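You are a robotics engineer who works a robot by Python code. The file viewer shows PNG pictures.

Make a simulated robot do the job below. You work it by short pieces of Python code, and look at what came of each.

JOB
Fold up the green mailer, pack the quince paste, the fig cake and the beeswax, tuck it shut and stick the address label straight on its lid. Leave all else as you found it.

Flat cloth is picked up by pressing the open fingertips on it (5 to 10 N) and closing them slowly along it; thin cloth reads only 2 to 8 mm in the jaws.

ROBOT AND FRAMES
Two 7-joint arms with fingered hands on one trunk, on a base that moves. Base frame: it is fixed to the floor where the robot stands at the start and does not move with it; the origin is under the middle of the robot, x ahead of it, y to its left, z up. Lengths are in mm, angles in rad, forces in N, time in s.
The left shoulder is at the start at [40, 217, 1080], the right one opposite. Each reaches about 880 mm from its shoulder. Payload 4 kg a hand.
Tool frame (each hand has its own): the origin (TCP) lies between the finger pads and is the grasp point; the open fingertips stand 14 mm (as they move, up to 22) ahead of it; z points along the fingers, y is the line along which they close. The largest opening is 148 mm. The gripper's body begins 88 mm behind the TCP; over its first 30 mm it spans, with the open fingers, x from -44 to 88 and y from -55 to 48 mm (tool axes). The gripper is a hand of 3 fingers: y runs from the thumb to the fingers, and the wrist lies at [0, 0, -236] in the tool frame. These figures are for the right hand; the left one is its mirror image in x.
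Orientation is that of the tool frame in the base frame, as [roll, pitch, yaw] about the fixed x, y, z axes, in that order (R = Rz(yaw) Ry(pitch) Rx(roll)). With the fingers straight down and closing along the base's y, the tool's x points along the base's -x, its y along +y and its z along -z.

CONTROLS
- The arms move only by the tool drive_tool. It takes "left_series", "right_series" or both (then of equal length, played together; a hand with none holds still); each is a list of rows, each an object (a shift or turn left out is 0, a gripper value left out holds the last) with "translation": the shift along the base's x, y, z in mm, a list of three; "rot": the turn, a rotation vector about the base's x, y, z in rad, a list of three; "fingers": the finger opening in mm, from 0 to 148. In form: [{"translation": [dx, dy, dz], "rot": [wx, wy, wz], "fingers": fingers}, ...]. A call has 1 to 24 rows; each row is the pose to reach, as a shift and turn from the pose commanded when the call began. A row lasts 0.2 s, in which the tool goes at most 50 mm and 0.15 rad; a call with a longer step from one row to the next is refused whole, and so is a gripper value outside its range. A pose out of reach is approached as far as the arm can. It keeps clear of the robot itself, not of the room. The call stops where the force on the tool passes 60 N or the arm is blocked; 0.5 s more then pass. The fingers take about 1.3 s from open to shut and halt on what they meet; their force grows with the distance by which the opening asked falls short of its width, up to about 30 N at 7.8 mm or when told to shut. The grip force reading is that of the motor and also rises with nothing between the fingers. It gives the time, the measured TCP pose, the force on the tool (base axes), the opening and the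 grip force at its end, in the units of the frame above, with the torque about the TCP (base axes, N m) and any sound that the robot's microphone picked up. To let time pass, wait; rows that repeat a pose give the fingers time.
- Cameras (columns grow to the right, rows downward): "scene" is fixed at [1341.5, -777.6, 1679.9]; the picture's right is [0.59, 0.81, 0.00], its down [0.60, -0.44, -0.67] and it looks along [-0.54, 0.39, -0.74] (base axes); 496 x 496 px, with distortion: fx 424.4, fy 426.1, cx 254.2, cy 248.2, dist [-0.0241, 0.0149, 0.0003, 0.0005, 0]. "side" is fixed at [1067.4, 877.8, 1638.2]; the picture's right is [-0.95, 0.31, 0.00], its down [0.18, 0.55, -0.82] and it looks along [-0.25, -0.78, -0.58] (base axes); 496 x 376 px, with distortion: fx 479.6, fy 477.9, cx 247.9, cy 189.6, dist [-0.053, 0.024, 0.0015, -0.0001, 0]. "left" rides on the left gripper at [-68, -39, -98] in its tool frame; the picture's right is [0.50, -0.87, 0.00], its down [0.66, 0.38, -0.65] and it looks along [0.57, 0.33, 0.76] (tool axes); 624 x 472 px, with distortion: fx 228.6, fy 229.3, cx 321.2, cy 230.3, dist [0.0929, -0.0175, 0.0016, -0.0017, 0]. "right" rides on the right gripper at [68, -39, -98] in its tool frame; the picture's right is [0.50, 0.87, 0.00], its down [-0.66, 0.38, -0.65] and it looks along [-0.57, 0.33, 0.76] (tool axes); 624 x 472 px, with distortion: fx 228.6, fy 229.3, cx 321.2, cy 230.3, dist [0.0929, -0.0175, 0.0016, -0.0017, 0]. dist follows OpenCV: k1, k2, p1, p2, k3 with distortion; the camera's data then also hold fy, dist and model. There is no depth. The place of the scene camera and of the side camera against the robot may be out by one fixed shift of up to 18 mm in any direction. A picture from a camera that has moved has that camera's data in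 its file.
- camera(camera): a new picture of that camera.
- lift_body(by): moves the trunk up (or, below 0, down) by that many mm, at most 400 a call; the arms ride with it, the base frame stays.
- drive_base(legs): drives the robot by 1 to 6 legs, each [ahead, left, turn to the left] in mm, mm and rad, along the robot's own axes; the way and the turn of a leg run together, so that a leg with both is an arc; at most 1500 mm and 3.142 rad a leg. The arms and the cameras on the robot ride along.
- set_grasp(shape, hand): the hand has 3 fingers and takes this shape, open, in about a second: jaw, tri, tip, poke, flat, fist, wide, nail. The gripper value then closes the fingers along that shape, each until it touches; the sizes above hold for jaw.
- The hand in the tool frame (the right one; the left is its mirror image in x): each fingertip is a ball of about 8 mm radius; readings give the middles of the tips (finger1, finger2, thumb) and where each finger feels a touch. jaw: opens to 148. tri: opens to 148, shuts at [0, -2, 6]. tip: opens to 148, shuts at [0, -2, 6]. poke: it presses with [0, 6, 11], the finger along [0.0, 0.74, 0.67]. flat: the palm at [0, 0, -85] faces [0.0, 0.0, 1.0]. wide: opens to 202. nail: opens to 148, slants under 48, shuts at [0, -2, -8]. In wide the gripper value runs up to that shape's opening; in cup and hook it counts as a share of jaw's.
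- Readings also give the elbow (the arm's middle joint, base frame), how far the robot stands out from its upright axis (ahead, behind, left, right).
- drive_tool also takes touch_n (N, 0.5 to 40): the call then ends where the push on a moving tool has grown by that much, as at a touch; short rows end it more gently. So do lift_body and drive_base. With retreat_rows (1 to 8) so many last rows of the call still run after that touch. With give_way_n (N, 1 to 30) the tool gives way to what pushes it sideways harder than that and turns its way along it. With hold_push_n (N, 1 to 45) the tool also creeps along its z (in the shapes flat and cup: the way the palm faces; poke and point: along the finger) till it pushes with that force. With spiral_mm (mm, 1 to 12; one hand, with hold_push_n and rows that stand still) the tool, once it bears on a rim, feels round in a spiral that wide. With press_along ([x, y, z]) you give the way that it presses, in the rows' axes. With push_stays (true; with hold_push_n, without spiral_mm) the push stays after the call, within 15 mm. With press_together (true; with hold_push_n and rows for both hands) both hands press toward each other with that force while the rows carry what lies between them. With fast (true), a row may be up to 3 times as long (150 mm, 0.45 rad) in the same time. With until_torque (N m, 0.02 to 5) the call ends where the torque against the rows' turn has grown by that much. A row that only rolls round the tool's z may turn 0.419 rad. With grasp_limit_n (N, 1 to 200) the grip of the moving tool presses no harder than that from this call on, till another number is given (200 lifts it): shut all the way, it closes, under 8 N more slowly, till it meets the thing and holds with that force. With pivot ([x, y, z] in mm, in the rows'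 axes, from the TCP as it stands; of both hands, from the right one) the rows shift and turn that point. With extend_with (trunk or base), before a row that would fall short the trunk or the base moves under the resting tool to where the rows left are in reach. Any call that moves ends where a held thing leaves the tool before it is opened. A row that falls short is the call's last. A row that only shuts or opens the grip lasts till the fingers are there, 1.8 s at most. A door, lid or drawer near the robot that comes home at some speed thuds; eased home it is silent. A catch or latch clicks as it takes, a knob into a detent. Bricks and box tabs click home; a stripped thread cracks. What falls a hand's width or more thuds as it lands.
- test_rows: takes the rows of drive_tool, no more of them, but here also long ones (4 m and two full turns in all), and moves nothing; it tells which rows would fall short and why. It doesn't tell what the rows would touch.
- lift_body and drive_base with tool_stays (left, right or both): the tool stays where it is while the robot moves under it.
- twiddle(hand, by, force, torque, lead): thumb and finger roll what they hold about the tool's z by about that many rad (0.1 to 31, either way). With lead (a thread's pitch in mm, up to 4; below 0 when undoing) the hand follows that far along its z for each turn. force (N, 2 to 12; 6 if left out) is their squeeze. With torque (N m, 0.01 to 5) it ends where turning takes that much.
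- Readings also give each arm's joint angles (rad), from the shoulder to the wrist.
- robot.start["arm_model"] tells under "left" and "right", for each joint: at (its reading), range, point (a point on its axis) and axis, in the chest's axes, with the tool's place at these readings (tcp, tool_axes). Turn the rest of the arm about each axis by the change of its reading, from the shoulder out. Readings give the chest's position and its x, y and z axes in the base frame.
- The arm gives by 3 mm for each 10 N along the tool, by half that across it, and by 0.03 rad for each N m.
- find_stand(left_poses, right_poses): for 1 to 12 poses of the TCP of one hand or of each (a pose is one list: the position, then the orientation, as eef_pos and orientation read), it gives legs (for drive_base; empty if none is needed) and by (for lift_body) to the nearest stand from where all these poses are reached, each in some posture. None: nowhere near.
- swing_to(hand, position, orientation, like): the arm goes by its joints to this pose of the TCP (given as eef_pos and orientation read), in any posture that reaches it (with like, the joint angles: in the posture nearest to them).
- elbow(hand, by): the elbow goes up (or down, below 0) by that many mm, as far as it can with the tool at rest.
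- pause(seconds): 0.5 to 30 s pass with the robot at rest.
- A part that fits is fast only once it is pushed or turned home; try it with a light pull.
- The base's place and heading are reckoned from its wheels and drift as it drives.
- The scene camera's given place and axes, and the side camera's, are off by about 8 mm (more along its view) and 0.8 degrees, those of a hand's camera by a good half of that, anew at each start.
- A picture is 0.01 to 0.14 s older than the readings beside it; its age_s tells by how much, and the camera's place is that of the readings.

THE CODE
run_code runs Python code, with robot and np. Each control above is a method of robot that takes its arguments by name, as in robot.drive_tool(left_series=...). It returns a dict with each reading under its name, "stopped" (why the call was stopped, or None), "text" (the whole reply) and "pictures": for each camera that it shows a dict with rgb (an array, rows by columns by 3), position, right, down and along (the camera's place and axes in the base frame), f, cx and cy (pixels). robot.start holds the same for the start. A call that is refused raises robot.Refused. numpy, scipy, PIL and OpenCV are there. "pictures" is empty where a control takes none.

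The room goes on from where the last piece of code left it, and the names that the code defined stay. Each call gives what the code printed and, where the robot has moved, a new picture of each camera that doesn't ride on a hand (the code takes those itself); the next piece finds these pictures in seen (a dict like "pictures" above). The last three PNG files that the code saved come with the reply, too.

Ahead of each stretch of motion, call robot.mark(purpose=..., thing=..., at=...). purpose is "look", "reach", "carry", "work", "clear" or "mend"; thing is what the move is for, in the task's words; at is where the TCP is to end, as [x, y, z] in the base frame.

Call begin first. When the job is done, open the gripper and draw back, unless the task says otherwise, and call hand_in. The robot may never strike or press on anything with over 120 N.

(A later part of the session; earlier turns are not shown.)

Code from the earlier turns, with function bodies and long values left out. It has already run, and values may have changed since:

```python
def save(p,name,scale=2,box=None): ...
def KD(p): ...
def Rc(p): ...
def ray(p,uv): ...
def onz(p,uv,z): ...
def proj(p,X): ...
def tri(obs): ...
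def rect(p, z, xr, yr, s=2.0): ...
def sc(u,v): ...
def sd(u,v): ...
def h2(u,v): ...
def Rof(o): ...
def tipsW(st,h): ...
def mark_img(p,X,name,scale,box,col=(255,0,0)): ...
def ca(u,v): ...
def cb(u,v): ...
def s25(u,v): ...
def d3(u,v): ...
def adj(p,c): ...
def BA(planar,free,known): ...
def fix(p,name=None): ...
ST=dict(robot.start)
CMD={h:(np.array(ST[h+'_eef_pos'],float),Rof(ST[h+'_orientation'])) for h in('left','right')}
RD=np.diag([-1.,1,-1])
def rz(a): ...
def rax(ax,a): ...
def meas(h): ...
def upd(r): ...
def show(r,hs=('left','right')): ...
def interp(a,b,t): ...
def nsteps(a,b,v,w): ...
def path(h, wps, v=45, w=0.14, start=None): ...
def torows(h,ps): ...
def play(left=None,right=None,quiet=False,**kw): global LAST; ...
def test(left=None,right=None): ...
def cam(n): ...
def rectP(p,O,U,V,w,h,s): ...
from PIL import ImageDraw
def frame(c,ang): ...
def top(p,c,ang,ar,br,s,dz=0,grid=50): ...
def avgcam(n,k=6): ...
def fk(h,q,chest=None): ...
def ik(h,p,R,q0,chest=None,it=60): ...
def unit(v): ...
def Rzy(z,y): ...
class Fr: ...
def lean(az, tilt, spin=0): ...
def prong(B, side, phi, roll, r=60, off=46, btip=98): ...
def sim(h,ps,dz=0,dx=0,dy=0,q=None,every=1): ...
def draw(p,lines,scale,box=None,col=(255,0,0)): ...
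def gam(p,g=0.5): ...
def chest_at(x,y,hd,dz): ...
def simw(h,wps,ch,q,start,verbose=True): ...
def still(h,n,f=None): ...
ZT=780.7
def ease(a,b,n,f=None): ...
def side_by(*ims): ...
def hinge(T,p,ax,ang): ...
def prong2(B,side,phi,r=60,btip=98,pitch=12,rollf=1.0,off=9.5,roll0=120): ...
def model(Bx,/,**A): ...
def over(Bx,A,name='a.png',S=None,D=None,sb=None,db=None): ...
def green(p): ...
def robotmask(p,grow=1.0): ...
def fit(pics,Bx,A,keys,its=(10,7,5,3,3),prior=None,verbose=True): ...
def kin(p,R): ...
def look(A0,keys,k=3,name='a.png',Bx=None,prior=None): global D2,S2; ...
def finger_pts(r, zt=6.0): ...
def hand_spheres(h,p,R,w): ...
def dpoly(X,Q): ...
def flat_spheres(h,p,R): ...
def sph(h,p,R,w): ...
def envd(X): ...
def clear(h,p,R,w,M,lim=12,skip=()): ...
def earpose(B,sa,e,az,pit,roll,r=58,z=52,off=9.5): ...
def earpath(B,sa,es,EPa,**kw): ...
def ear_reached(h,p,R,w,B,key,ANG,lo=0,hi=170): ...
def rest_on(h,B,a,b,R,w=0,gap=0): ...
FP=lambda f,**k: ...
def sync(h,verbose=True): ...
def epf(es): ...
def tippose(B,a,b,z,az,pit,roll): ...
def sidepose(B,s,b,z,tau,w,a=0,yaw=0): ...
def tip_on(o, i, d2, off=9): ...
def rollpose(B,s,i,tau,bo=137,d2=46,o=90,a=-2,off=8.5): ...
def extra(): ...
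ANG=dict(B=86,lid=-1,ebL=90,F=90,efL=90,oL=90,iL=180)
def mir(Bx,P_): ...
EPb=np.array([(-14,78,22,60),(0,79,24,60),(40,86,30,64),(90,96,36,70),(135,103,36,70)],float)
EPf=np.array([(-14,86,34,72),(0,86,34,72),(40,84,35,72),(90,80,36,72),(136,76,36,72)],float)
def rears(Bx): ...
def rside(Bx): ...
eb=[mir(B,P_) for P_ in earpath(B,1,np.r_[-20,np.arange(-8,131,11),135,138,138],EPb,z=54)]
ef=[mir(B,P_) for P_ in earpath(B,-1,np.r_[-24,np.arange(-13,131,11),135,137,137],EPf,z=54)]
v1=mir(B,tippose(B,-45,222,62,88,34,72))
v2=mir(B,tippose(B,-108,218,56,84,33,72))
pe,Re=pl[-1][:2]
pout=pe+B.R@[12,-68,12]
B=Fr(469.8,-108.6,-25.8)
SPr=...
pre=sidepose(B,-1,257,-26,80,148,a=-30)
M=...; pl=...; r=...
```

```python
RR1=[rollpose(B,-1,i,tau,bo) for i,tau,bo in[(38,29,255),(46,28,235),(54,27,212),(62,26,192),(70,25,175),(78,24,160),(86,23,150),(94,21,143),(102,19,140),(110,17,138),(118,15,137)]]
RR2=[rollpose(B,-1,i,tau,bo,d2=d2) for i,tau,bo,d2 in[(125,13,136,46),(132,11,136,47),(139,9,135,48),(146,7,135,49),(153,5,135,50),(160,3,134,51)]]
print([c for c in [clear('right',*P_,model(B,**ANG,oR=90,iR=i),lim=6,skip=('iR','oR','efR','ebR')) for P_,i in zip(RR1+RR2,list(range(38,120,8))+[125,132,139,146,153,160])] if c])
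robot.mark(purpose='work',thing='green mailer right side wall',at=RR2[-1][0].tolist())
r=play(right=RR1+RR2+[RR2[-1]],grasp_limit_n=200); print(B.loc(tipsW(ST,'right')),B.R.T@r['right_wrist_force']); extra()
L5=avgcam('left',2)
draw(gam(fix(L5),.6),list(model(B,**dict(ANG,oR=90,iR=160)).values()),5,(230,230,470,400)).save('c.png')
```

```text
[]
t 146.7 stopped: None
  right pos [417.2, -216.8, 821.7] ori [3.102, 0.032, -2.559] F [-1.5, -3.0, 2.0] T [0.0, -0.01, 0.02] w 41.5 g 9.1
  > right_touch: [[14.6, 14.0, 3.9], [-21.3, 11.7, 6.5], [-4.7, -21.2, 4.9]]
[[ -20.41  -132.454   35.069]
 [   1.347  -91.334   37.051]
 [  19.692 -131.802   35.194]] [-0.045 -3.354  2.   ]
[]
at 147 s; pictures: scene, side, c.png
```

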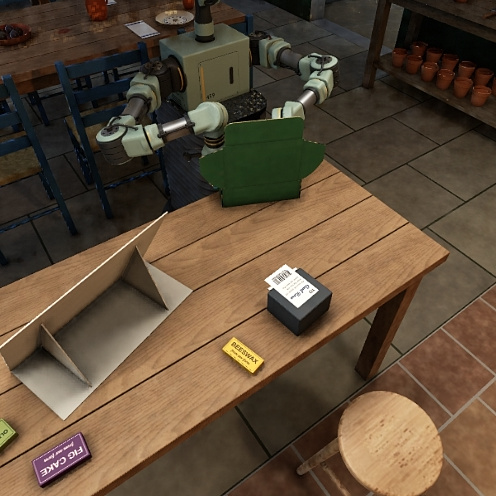

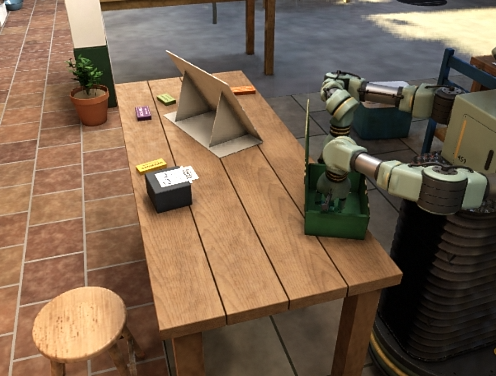

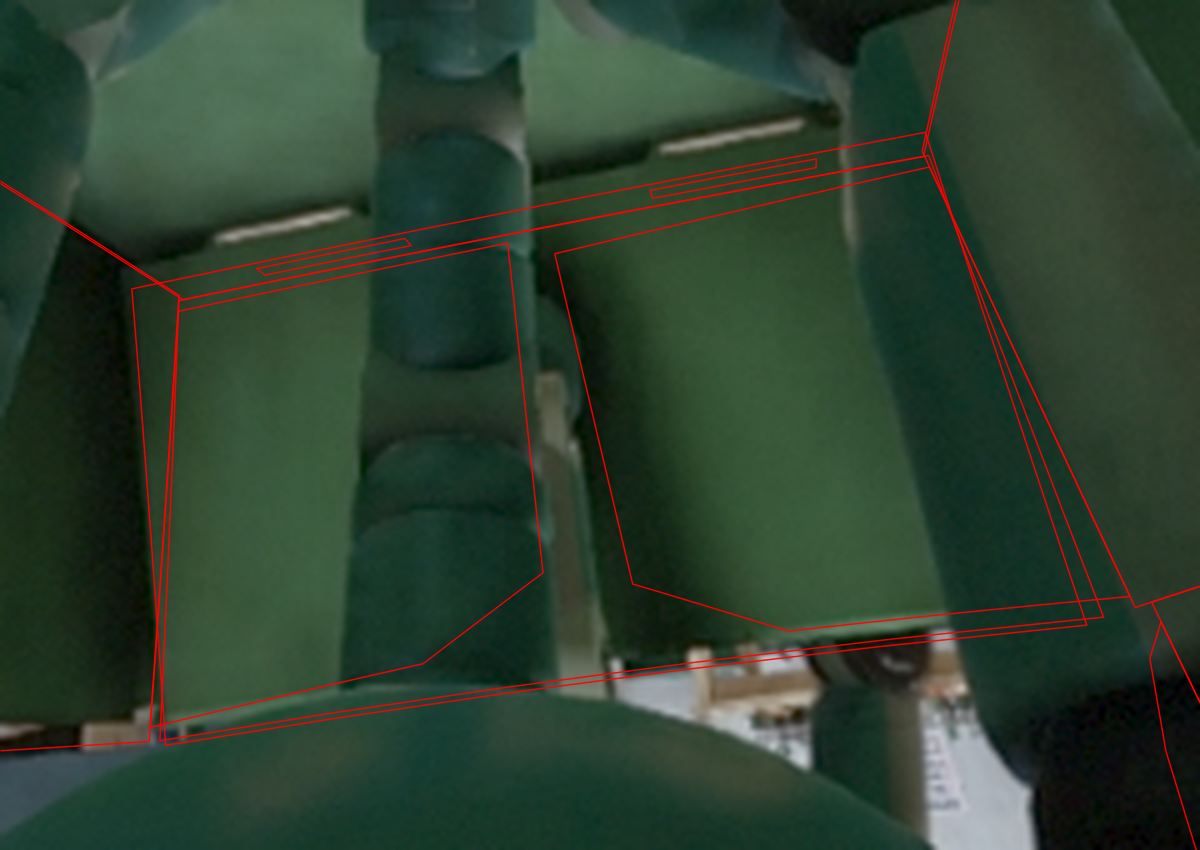

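```python
p0,R0m=CMD['right']; ax=B.R[:,0]
pl=[(p0+B.R@[0,-5.5*t,4*t],rax(ax,6*t)@R0m,w) for t,w in((.2,28),(.4,20),(.6,10),(.8,0),(1,0),(1,0),(1,0))]
robot.mark(purpose='work',thing='green mailer right side wall',at=pl[-1][0].tolist())
r=play(right=pl); print(B.loc(tipsW(ST,'right')),B.R.T@r['right_wrist_force']); extra()
L5=avgcam('left',2)
draw(gam(fix(L5),.6),[v for k,v in model(B,**ANG).items() if k.startswith('slot')],5,(230,230,470,400)).save('c.png')
```

```text
t 149.1 stopped: None
  right pos [414.9, -223.7, 824.7] ori [3.053, 0.114, -2.557] F [-0.1, -2.7, -3.2] T [-0.14, 0.12, -0.07] w 20.2 g 28.9
  > right_touch: [-, [-9.5, 4.9, 1.7], [-1.7, -6.1, 1.8]]
[[  -1.557 -133.638   43.473]
 [   0.727 -112.231   43.08 ]
 [   8.056 -131.315   40.296]] [ 1.085 -2.474 -3.2  ]
[]
at 149 s; pictures: scene, side, c.png
```

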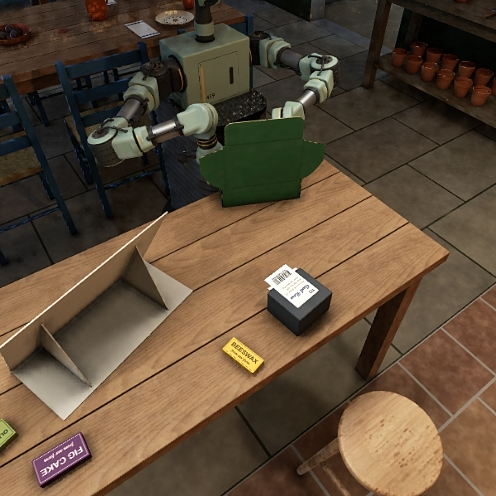

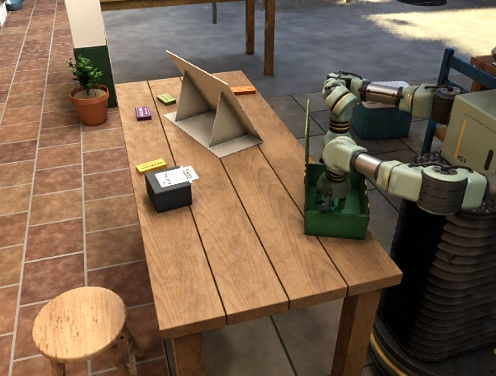

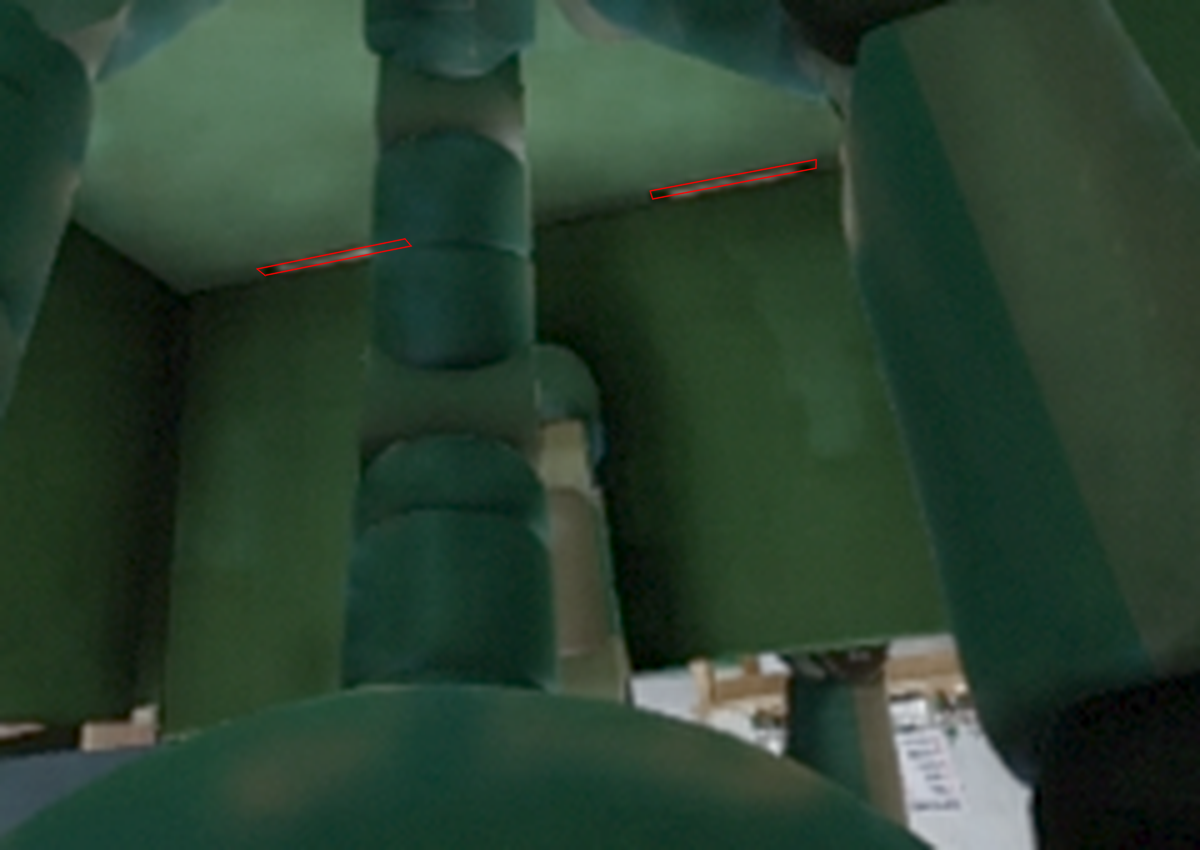

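```python
p1,R1=CMD['right']; p2=p1+B.R@[0,-0.5,-6]; R2=rax(ax,-10)@R1
pl=ease((p1,R1),(p2,R2),4,0)+[(p2,R2,0)]
p3=p2+[0,0,3]; R3=B.R@rz(60)@RD
pl+=[(*interp((p2,R2),(p3,R3),t),w) for t,w in((.3,16),(.7,24),(1,32),(1,38),(1,38))]
robot.mark(purpose='work',thing='green mailer right side wall',at=p3.tolist())
r=play(right=pl); print(B.loc(tipsW(ST,'right')),B.R.T@r['right_wrist_force']); extra()
L5=avgcam('left',2)
draw(gam(fix(L5),.6),[],5,(230,230,470,400)).save('c.png')
```

```text
t 152.2 stopped: None
  right pos [412.1, -222.7, 823.6] ori [3.131, -0.014, -2.555] F [-0.5, 0.5, 0.9] T [0.0, 0.0, 0.0] w 38.6 g 0.0
  > heard: click, click, click, click
[[ -25.545 -140.91    35.864]
 [  -2.726 -100.953   36.127]
 [  20.718 -141.657   35.717]] [-0.668  0.233  0.9  ]
['heard: click, click, click, click']
at 152 s; pictures: scene, side, c.png
```

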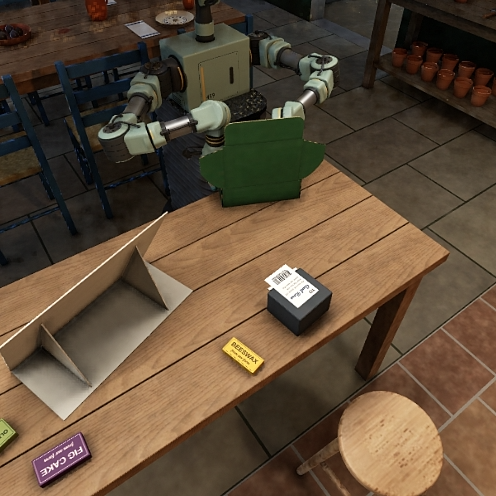

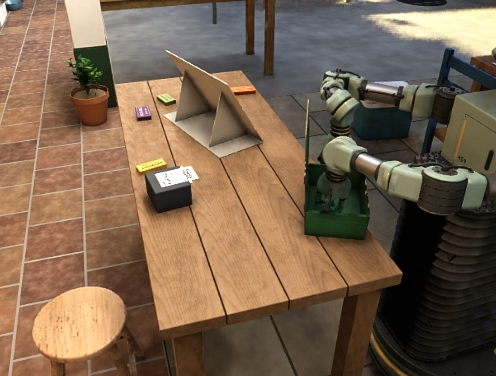

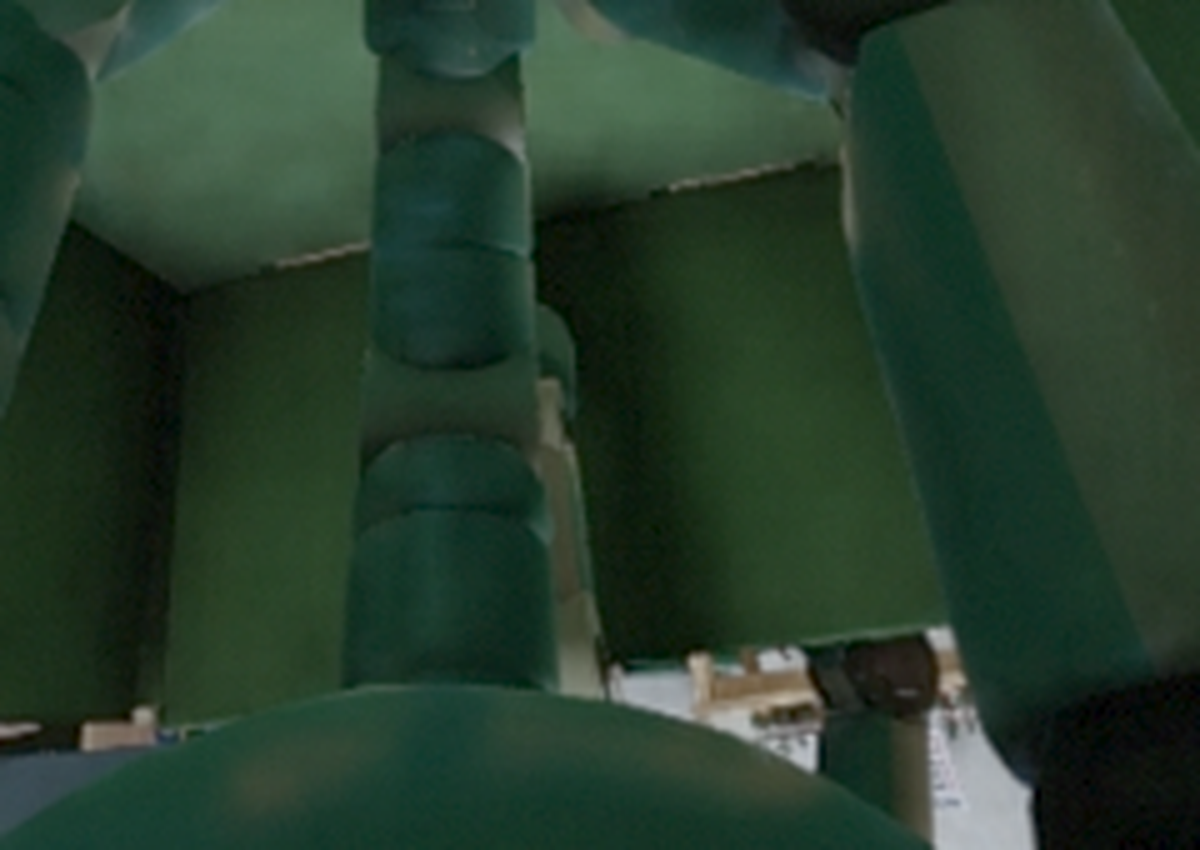

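```python
ANG.update(ebR=90,efR=90,oR=90,iR=180)
S3=avgcam('scene',8); D3=avgcam('side',8)
def crop(p,box,s,g=1): 
    im=draw(gam(p,g) if g!=1 else p,[],s,box); d=ImageDraw.Draw(im)
    for u in range((box[0]+9)//10*10,box[2],10): d.text(((u+.5-box[0])*s,0),str(u),fill=(0,255,255)); d.line([(u+.5-box[0])*s,0,(u+.5-box[0])*s,6],fill=(0,255,255))
    for v in range((box[1]+9)//10*10,box[3],10): d.text((8,(v+.5-box[1])*s-5),str(v),fill=(0,255,255)); d.line([0,(v+.5-box[1])*s,6,(v+.5-box[1])*s],fill=(0,255,255))
    return im
side_by(crop(S3,(215,330,275,385),12),crop(S3,(25,425,100,495),10)).save('a.png')
side_by(crop(D3,(128,150,178,180),12),crop(D3,(128,85,183,125),10),crop(D3,(222,78,262,103),10)).save('b.png')
side_by(crop(S3,(258,257,338,342),10),crop(D3,(138,158,208,218),11)).save('c.png')
```

```text
at 152 s; pictures: a.png, b.png, c.png
```

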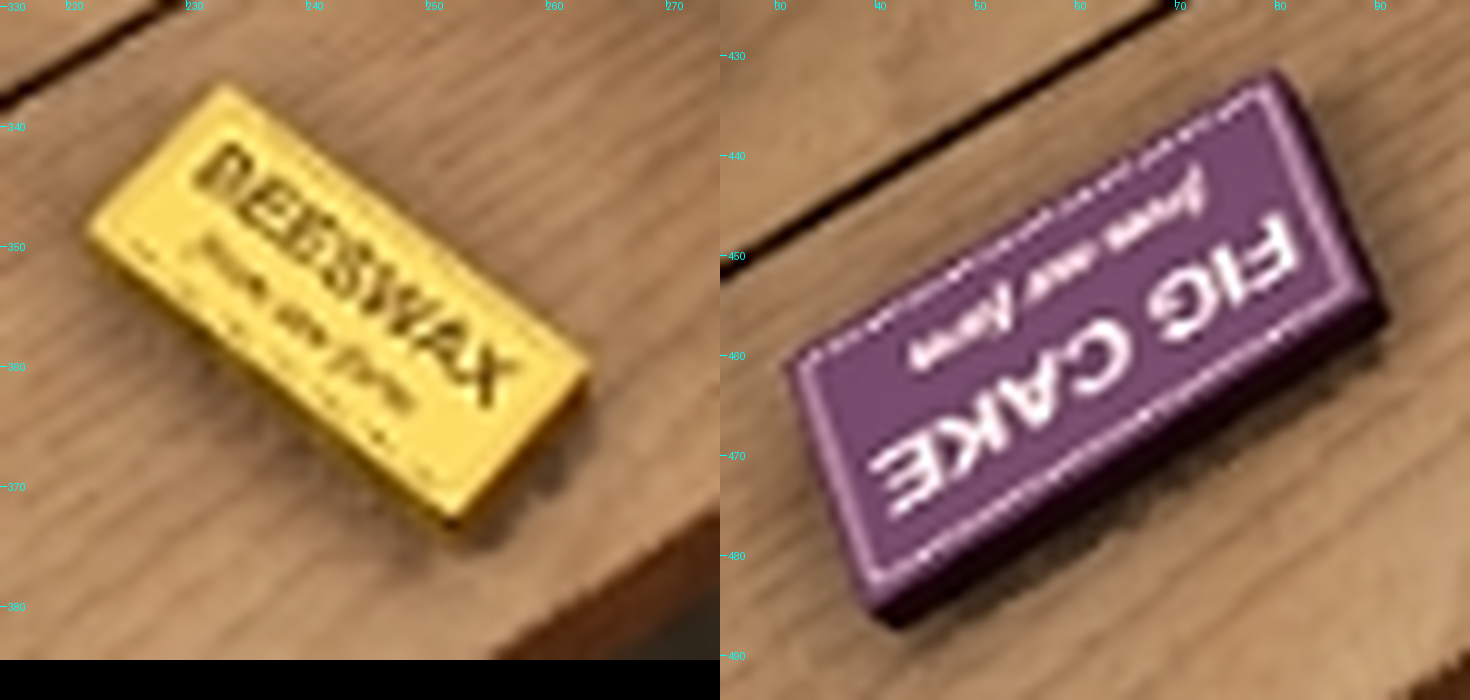

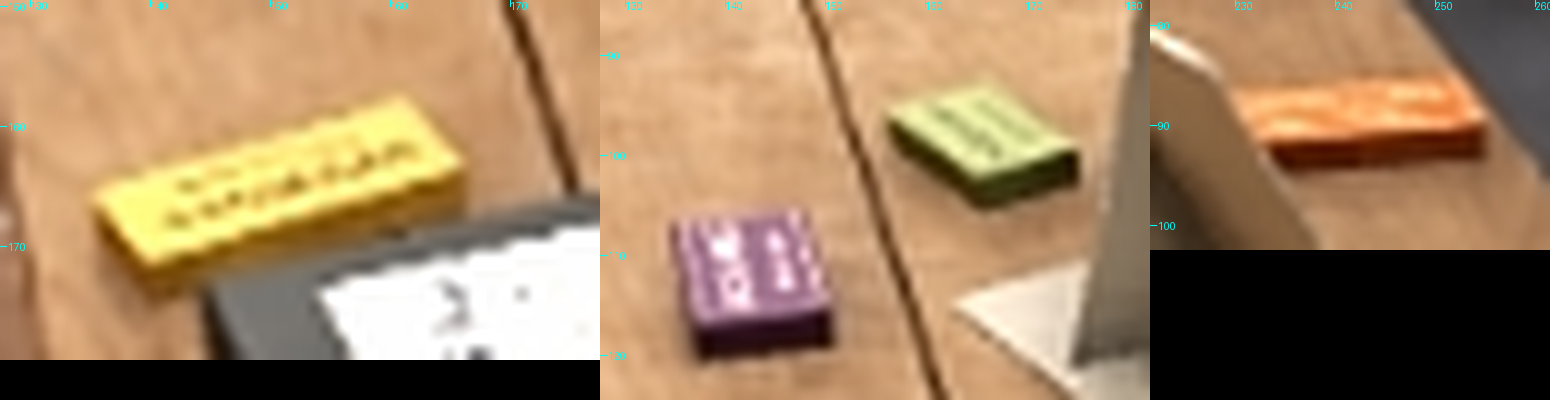

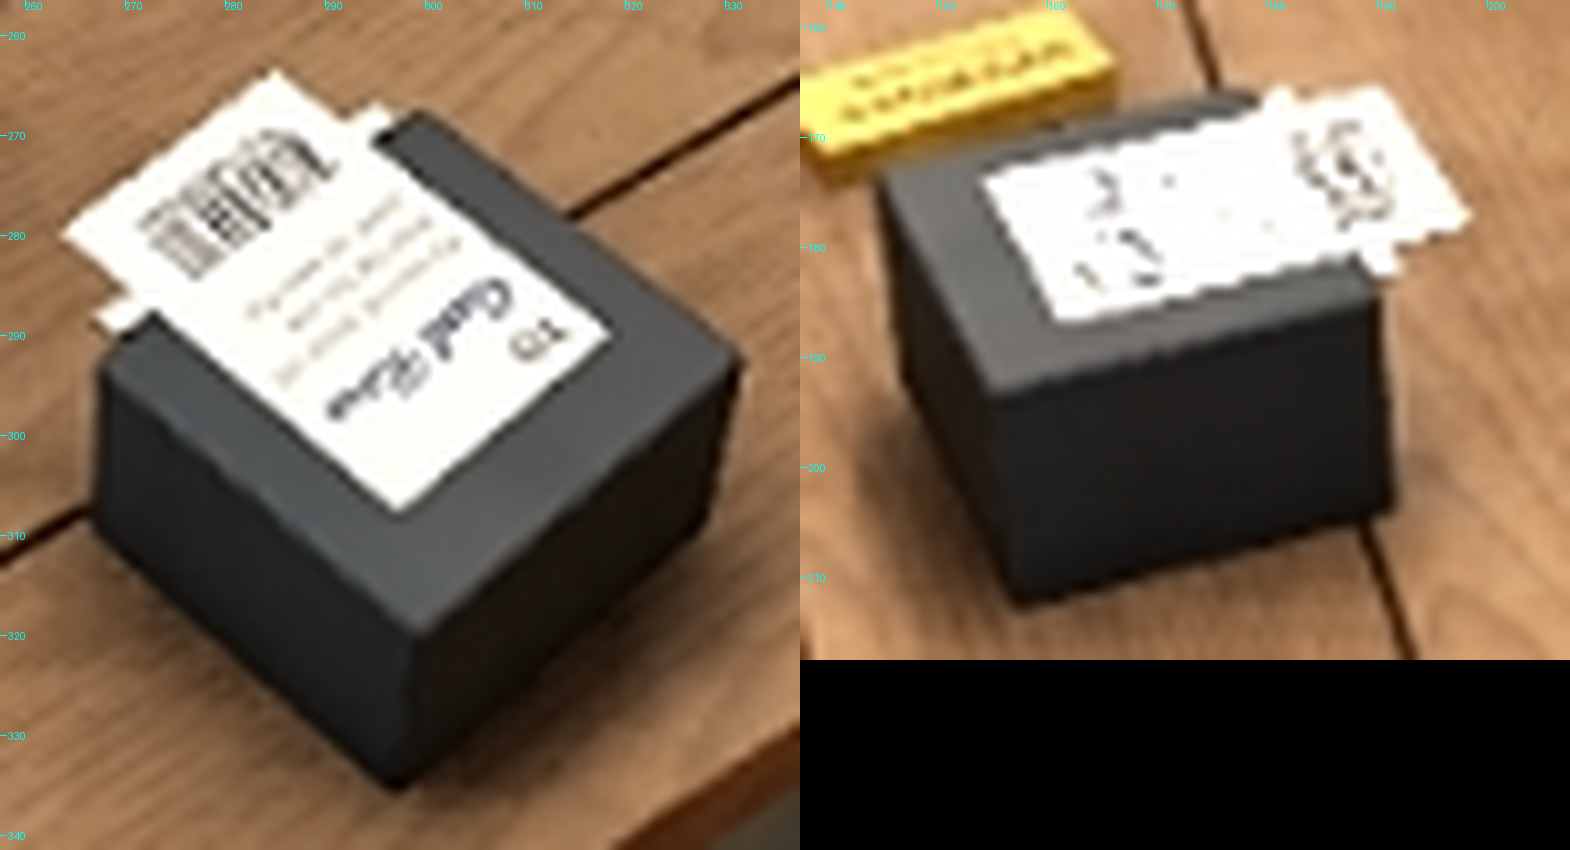

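```python
Sf,Df=fix(S3),fix(D3)
def px(u,v,x0,box,s): return (box[0]+(u-x0)/s-.5,box[1]+v/s-.5)
bwS=[px(u,v,0,(215,330),12) for u,v in[(224,80),(592,362),(455,520),(83,231)]]
bwD=[px(u,v,0,(128,150),12) for u,v in[(468,165),(148,270),(90,200),(403,94)]]
fgS=[px(u,v,720,(25,425),10) for u,v in[(1275,66),(1376,288),(872,604),(782,362)]]
fgD=[px(u,v,600,(128,85),10) for u,v in[(832,310),(692,324),(668,218),(806,207)]]
lbS=[px(u,v,0,(258,257),10) for u,v in[(276,68),(614,336),(397,513),(61,232)]]
lbD=[px(u,v,800,(138,158),11) for u,v in[(1475,219),(1058,325),(979,177),(1380,84)]]
dsS=[px(u,v,0,(258,257),10) for u,v in[(422,108),(745,360),(418,637),(99,360)]]
dsD=[px(u,v,800,(138,158),11) for u,v in[(1383,292),(992,394),(872,165),(1245,88)]]
OBJ={}
for n,a,b in(('beeswax',bwS,bwD),('fig',fgS,fgD),('label',lbS,lbD),('disp',dsS,dsD)):
    X=[tri([(Sf,u),(Df,v)]) for u,v in zip(a,b)]; Q=np.array([x[0] for x in X]); OBJ[n]=Q
    print(n,Q.round(1).tolist(),'res',[round(x[1][0],1) for x in X],'c',Q.mean(0).round(1),'sides',[np.linalg.norm(Q[i]-Q[(i+1)%4]).round(1) for i in range(4)],'ang',np.degrees(np.arctan2(*(Q[1]-Q[0]+Q[2]-Q[3])[1::-1])).round(1))
print('orange top',onz(Df,[px(u,v,1150,(222,78),10) for u,v in[(1456,74),(1487,122),(1262,143),(1232,92)]],803).round())
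print('orange bottom',onz(Df,[px(u,v,1150,(222,78),10) for u,v in[(1485,158),(1283,170)]],ZT).round())
print('olive top',onz(Df,[px(u,v,600,(128,85),10) for u,v in[(990,82),(1080,150),(975,177),(884,112)]],803).round())
print('table right end',onz(Df,[d3(722,211),d3(345,254)],ZT).round())
print('cooler base',onz(Df,[(190+(1295-780)/3,80+178/3),(190+(1438-780)/3,80+170/3)],0).round())
print('peel bar',tri([(Sf,px(378,100,0,(258,257),10)),(Df,px(1402,272,800,(138,158),11))]))
```

```text
beeswax [[896.2, -497.7, 794.4], [988.1, -475.5, 792.0], [998.6, -516.1, 792.5], [907.5, -539.4, 795.7]] res [np.float64(0.0), np.float64(0.3), np.float64(0.4), np.float64(0.4)] c [ 947.6 -507.2  793.7] sides [np.float64(94.6), np.float64(42.0), np.float64(94.1), np.float64(43.2)] ang 14.0
fig [[891.3, -877.4, 794.7], [946.0, -877.1, 797.5], [943.4, -975.6, 799.3], [887.4, -977.0, 794.8]] res [np.float64(0.5), np.float64(0.8), np.float64(0.5), np.float64(0.1)] c [ 917.  -926.8  796.6] sides [np.float64(54.9), np.float64(98.5), np.float64(56.1), np.float64(99.7)] ang 0.8
label [[831.6, -287.8, 855.4], [946.5, -275.3, 854.0], [954.8, -352.2, 854.9], [840.6, -364.5, 854.8]] res [np.float64(0.6), np.float64(0.0), np.float64(0.2), np.float64(0.4)] c [ 893.4 -320.   854.8] sides [np.float64(115.6), np.float64(77.3), np.float64(114.9), np.float64(77.2)] ang 6.2
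disp [[862.4, -264.8, 852.8], [968.6, -252.8, 851.1], [982.3, -369.8, 853.3], [875.9, -379.7, 851.7]] res [np.float64(0.8), np.float64(1.0), np.float64(0.4), np.float64(0.0)] c [ 922.3 -316.8  852.2] sides [np.float64(106.9), np.float64(117.8), np.float64(106.9), np.float64(115.7)] ang 5.9
orange top [[  416. -1026.   803.]
 [  421.  -971.   803.]
 [  521.  -980.   803.]
 [  517. -1038.   803.]]
orange bottom [[ 417. -983.  781.]
 [ 506. -998.  781.]]
olive top [[  795. -1061.   803.]
 [  771.  -979.   803.]
 [  818.  -966.   803.]
 [  843. -1044.   803.]]
table right end [[  394. -1276.   781.]
 [  999. -1289.   781.]]
cooler base [[ -626. -1688.     0.]
 [ -973. -1618.     0.]]
peel bar (array([ 854.783, -272.518,  853.232]), [np.float64(0.011201127099838558), np.float64(0.011201127099775053)])
at 152 s; pictures: none, as the robot has not moved
```

```python
sync('left'); sync('right')
B=Fr(469.8,-108.6,-25.8); B3=Fr(585,-20,-1)
pg=B.p(-2,-124.5,58); Rg=B.R@rz(60)@RD
pr=path('right',[(pg,Rg,26,8)])
pm,Rm=meas('left')
TL=(np.array([385.,175,1000]),rz(-15)@RD)
pl=path('left',[(pm+[0,0,14],Rm,0),(B.p(0,28,125),Rm,0),(B.p(-60,130,190),interp((pm,Rm),TL,.45)[1],50),(*TL,110)])
M=model(B,**ANG); print([c for c in[clear('left',p,R,w,M,skip=('base','table')) for p,R,w in pl] if c])
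pr+=[(pg,Rg,0)]*(len(pl)-len(pr))
r=test(left=pl,right=pr)
if 'would fall short' not in r['text']:
    robot.mark(purpose='reach',thing='green mailer',at=pg.tolist())
    r=play(left=pl,right=pr,grasp_limit_n=16); print(B.loc(tipsW(ST,'right'))); extra()
    if 8<r['right_width']<26 and r['right_grip_force']>8:
        p1=B3.p(*B.loc(pg))+[0,0,1]; R1=B3.R@B.R.T@Rg
        pr=ease((pg+[0,0,1],Rg),(p1,R1),12,0)
        robot.mark(purpose='carry',thing='green mailer',at=p1.tolist())
        r=play(right=pr); extra()
        SB=(190,50,420,290); DB=(190,100,420,340)
        Bf,A=look(ANG,['x','y','ang','B','lid'],Bx=B3)
```

```text
left commanded minus measured [ 0.3  1.  -9.2]
right commanded minus measured [ 1.4  0.3 -0.3]
[{'ebL:cam': 11, 'oL:cam': 10, 'iL:cam': 8}]
every row is in reach
left fingertips at the last pose, as now bent (base frame): [[390.0, 178.0, 995.0], [382.0, 180.0, 994.0], [384.0, 171.0, 995.0]]
right fingertips at the last pose, as now bent (base frame): [[387.0, -222.0, 834.0], [425.0, -195.0, 834.0], [429.0, -242.0, 834.0]]
t 156.7 stopped: None
  left pos [384.8, 176.6, 998.1] ori [3.13, 0.007, 2.885] F [0.2, -0.7, -0.6] T [-0.03, 0.01, 0.0] w 108.3 g 0.1
  right pos [413.3, -218.0, 839.5] ori [-3.14, -0.002, -2.538] F [1.2, 0.7, -0.1] T [0.02, 0.01, -0.06] w 7.2 g 10.9
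  > right_touch: [-, [-10.7, 7.2, 6.1], [-2.3, -3.8, 5.0]]
[[  -8.527 -127.111   54.808]
 [  -3.959 -106.134   51.657]
 [   2.895 -126.247   52.91 ]]
[]
at 157 s; pictures: scene, side
```

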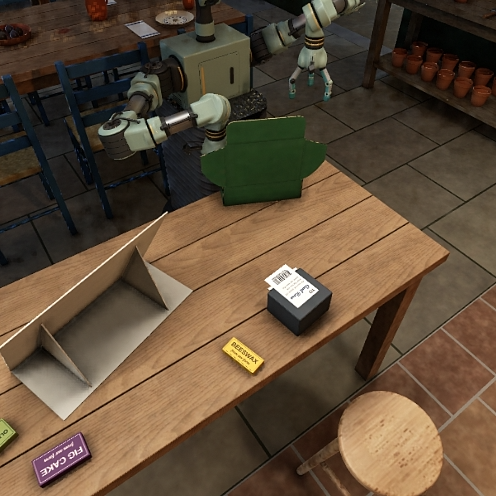

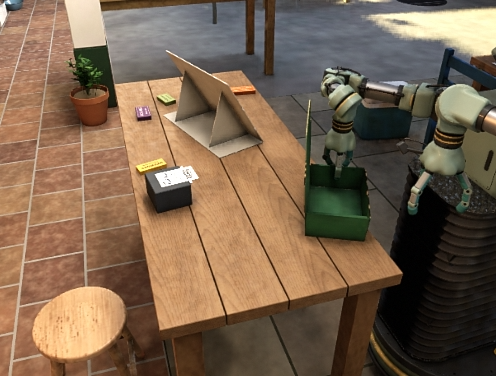

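```python
import inspect
print(ANG)
print(B.c, CMD['right'][0], meas('right')[0])
print({k:(v if not hasattr(v,'shape') else v.tolist()) for k,v in ST.items() if k not in('pictures','text')})
ps=cam('scene'); pd=cam('side')
save(side_by([gam(ps['rgb']),gam(pd['rgb'])]),'now.png') if False else None
from PIL import Image
Image.fromarray(ps['rgb']).resize((992,992),Image.BICUBIC).save('s.png')
Image.fromarray(pd['rgb']).resize((992,752),Image.BICUBIC).save('d.png')
```

```text
{'B': 85.8, 'lid': 0, 'ebL': 90, 'F': 88.5, 'efL': 90, 'oL': 90, 'iL': 180, 'ebR': 90, 'efR': 90, 'oR': 90, 'iR': 180}
[ 469.8 -108.6  781.7] [ 413.813 -219.819  839.7  ] [ 413.3 -218.   839.5]
{'stopped': None, 'time_s': 156.7, 'left_eef_pos': [384.8, 176.6, 998.1], 'left_orientation': [3.13, 0.007, 2.885], 'left_wrist_force': [0.2, -0.7, -0.6], 'left_ft_torque': [-0.03, 0.01, 0.0], 'left_width': 108.3, 'left_grip_force': 0.1, 'left_shape': 'jaw', 'left_fingertips': [[-54.1, 32.0, 5.9], [55.2, 31.1, 6.0], [0.6, -63.3, 6.3]], 'left_joint angles': [2.307, 0.7, -1.784, 1.997, -1.611, 1.958, -1.223], 'left_elbow': [264.9, 429.1, 1209.9], 'right_eef_pos': [413.3, -218.0, 839.5], 'right_orientation': [-3.14, -0.002, -2.538], 'right_wrist_force': [1.2, 0.7, -0.1], 'right_ft_torque': [0.02, 0.01, -0.06], 'right_width': 7.2, 'right_grip_force': 10.9, 'right_shape': 'jaw', 'right_fingertips': [[6.1, 2.6, 3.0], [-14.4, 9.0, 6.1], [-0.3, -6.9, 4.9]], 'right_joint angles': [1.583, 0.846, -1.358, 2.121, -2.22, 2.19, 1.485], 'right_elbow': [302.2, -471.5, 1023.0], 'trunk travel left (down, up)': [-184.0, 322.0], 'robot x, y, heading': [-2.9, 1.4, -0.003], 'stands out': [471.0, 276.0, 498.0, 540.0], 'chest position': [4.5, 1.1, 1014.0], 'chest axes': [[1.0, 0.0001, -0.004], [-0.0001, 1.0, 0.0002], [0.004, -0.0002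, 1.0]], 'arm_model': {'left': {'at': [1.971, 0.30177, -1.66976, 1.56626, -1.82631, 1.94587, -0.95312], 'range': [[-1.15192, 2.96706], [-0.40143, 2.56563], [-2.56563, 2.56563], [0.03491, 2.51327], [-2.86234, 2.86234], [-2.86234, 2.86234], [-3.00197, 3.00197]], 'point': [[35.4, 147.8, 0.8], [35.4, 217.9, 0.7], [131.6, 250.5, 41.8], [365.4, 298.1, 138.6], [419.7, 222.9, 152.4], [479.1, 43.6, 157.8], [479.6, 43.6, 102.8]], 'axis': [[0.0, -1.0, 0.0013], [-0.3935, 0.0012, 0.9193], [-0.8778, -0.2977, -0.3753], [0.3645, 0.0931, -0.9265], [-0.3148, 0.9487, -0.0285], [0.497, 0.7072, 0.5029], [-0.0077, 0.0016, 1.0]], 'slides': [False, False, False, False, False, False, False], 'tcp': [480.9, 43.3, -77.9], 'tool_axes': [[-1.0, -0.0008, -0.0077], [-0.0008, 1.0, -0.0016], [0.0077, -0.0016, -1.0]]}, 'right': {'at': [1.79158, 1.06011, -1.21457, 2.20557, -2.13, 2.50821, 1.82527], 'range': [[-1.15192, 2.96706], [-0.40143, 2.56563], [-2.56563, 2.56563], [0.03491, 2.51327], [-2.86234, 2.86234], [-2.86234, 2.86234], [-3.00197, 3.00197]], 'point': [[35.4, -145.0, 1.2], [35.4, -215.2, 1.2], [87.6, -310.8, 13.3], [231.0, -520.0, 57.2], [281.7, -454.1, 100.7], [337.7, -286.6, 167.7], [338.2, -286.7, 112.7]], 'axis': [[0.0, -1.0, 0.0013], [0.2232, -0.0012, -0.9748], [0.4764, -0.8723, 0.1102], [-0.5058, -0.1694, 0.8459], [0.2965, 0.8866, 0.3549], [-0.214, 0.8372, -0.5034], [0.0077, -0.0018, -1.0]], 'slides': [False, False, False, False, False, False, False], 'tcp': [339.6, -287.1, -68.0], 'tool_axes': [[-1.0, 0.0001, -0.0077], [0.0001, 1.0, -0.0018], [0.0077, -0.0018, -1.0]]}}, "right joints allow a turn about the tool's z of": [1.92, -4.712], "left joints allow a turn about the tool's z of": [1.745, -4.189], 'left_mean force': [-0.13, 0.66, 21.46], 'left_touch': [[-0.6, 1.0, 0.2], [8.3, 6.9, 4.0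], [3.1, -6.5, 2.7]], 'right_mean force': [-0.07, 0.33, 0.02], 'right_still pressing with': 26, 'right_touch': [None, [-10.7, 7.2, 6.1], [-2.3, -3.8, 5.0]], 'left hand out of reach, approached as far as the arm can': 'row 8 (row 8: joint 4 at its end (1 is at the shoulder); short by 26.0 mm and 0.087 rad)', 'heard': 'click, click, click, click', 'left_still pressing with': 22}
at 157 s; pictures: s.png, d.png
```

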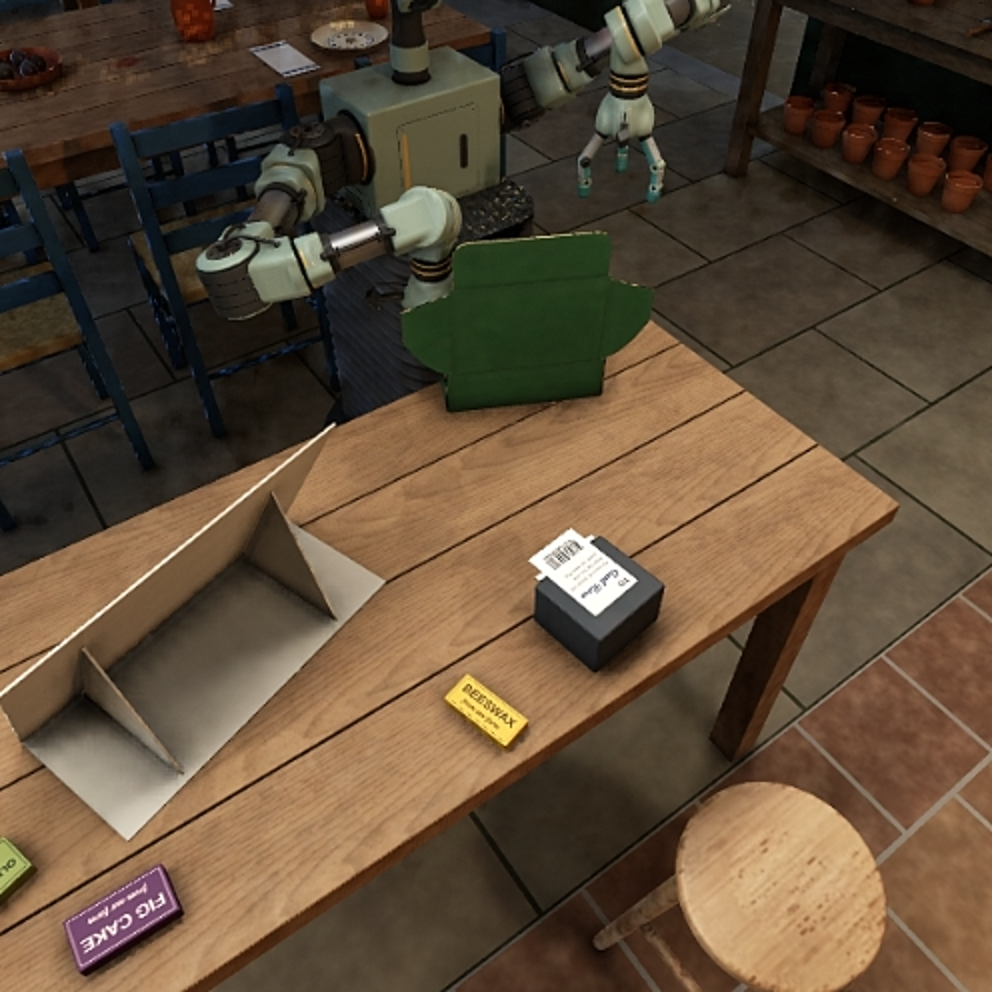

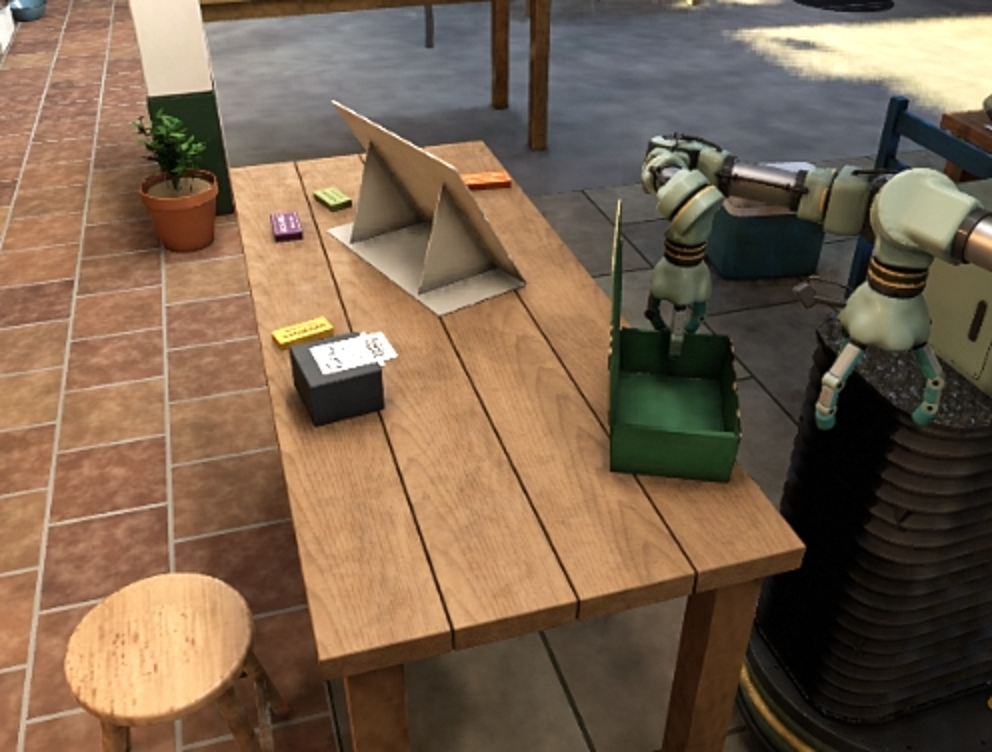

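```python
B3=Fr(585,-20,-1)
p1=B3.p(*B.loc(pg))+[0,0,1]; R1=B3.R@B.R.T@Rg
rows=ease((pg+[0,0,1],Rg),(p1,R1),12,0)
print(p1, test(right=rows))
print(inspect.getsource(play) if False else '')
```

```text
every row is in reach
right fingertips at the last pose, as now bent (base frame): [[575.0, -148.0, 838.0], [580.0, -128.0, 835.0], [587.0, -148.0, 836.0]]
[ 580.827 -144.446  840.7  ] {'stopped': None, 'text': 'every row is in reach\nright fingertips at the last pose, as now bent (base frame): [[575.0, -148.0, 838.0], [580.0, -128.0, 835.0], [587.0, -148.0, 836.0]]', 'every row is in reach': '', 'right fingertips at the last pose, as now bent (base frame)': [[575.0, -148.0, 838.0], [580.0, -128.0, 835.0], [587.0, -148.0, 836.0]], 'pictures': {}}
at 157 s; pictures: scene, side
```

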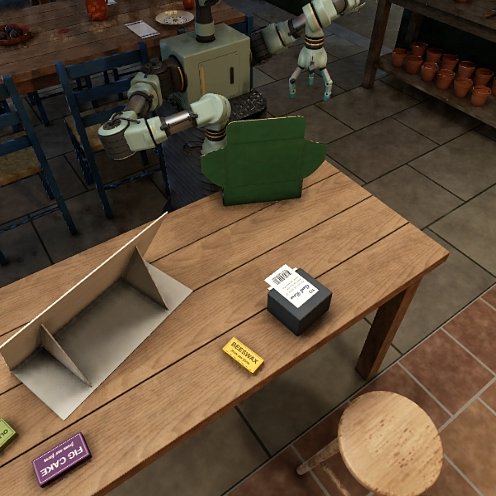

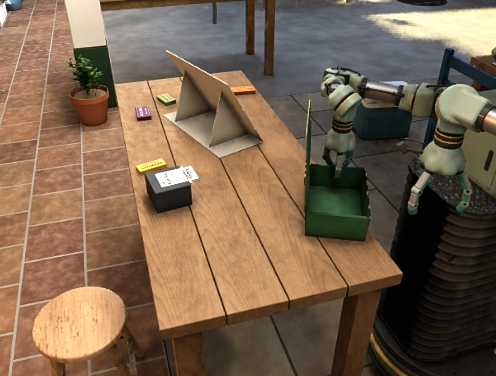

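```python
robot.mark(purpose='carry',thing='green mailer',at=[float(x) for x in p1])
r=play(right=rows)
SB=(190,50,420,290); DB=(190,100,420,340)
res=look(ANG,['B','F'],Bx=B3)
print(res)
```

```text
t 159.5 stopped: None
  right pos [580.0, -145.7, 842.4] ori [-3.139, 0.0, -2.111] F [-0.3, 0.2, 0.0] T [-0.04, 0.0, 0.02] w 7.3 g 10.9
  > right_touch: [-, [-8.7, 7.4, 6.1], -]
n 194 med 0.94 {'B': '89.3±0.2', 'F': '67.6±1.4'}
(<Fr object at 0x7fdd29890890>, {'B': np.float64(89.33446247874558), 'lid': 0, 'ebL': 90, 'F': np.float64(67.62806539989043), 'efL': 90, 'oL': 90, 'iL': 180, 'ebR': 90, 'efR': 90, 'oR': 90, 'iR': 180})
at 159 s; pictures: scene, side, a.png
```

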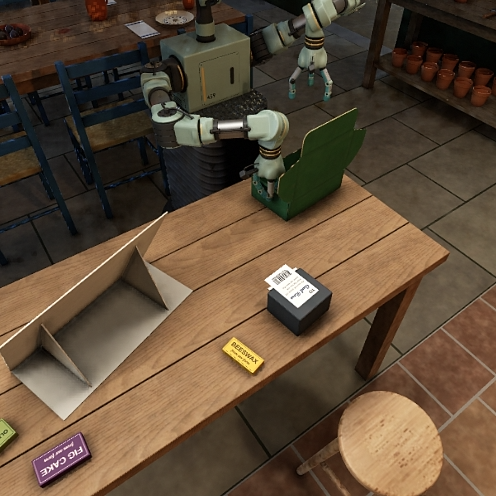

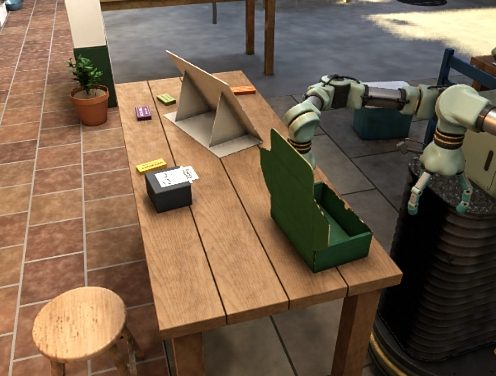

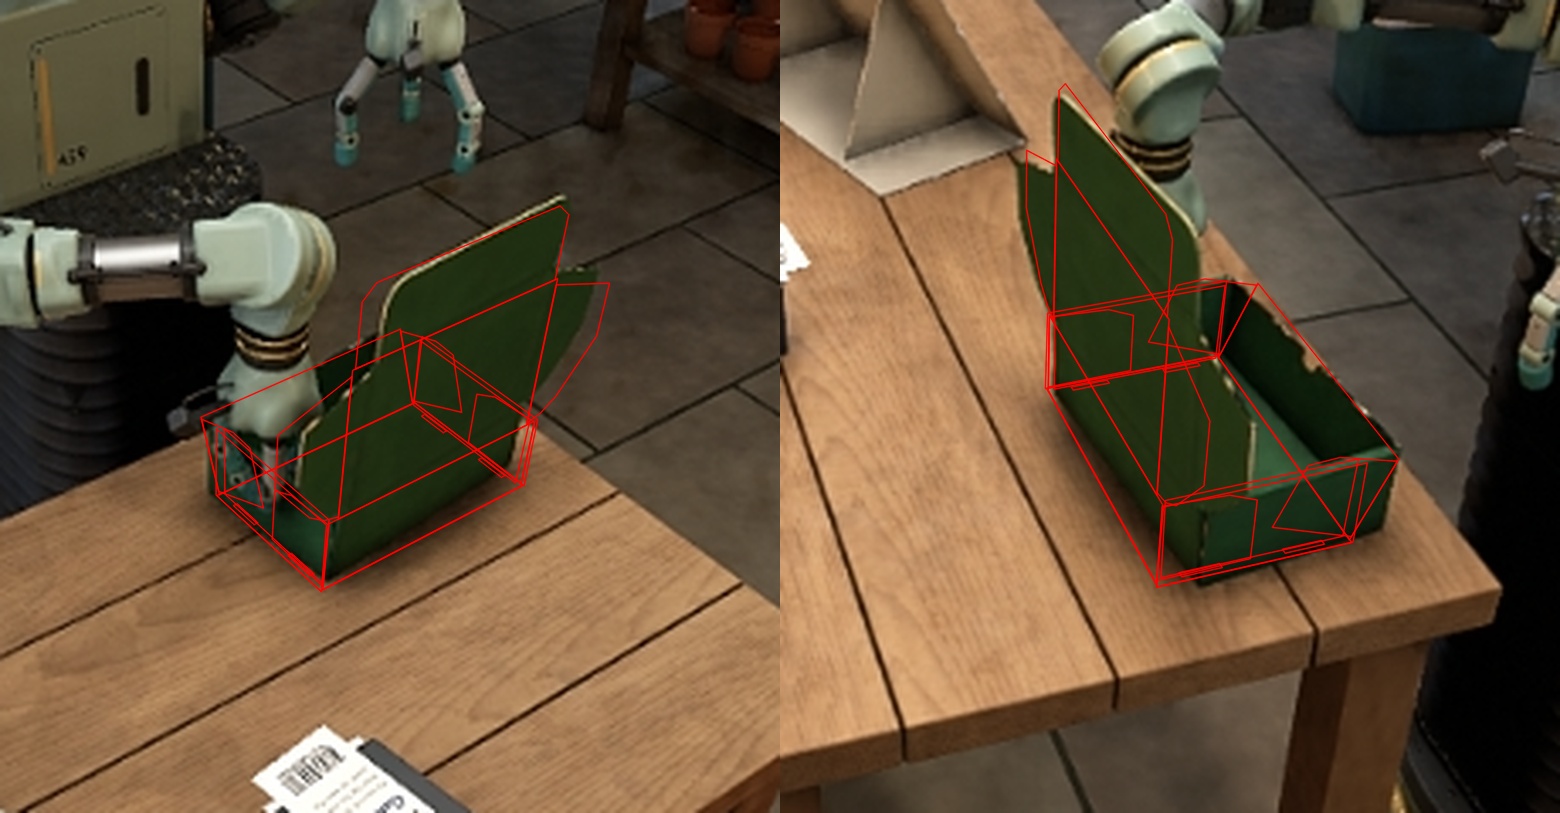

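```python
Bg=Fr(562,-22,9)
Bn,An=look(ANG,['B'],Bx=Bg)
print(Bn.c, np.degrees(np.arctan2(Bn.R[1,0],Bn.R[0,0])))
print(Bn.loc(meas('right')[0]), [Bn.loc(t) for t in tipsW(ST,'right')])
```

```text
n 368 med 1.42 {'B': '85.0±0.2'}
[562.  -22.  781.7] 9.0
[  -1.573 -124.993   60.7  ] [array([  -7.315, -129.836,   57.497]), array([  -0.789, -108.821,   54.575]), array([   3.919, -129.202,   55.818])]
at 159 s; pictures: a.png
```

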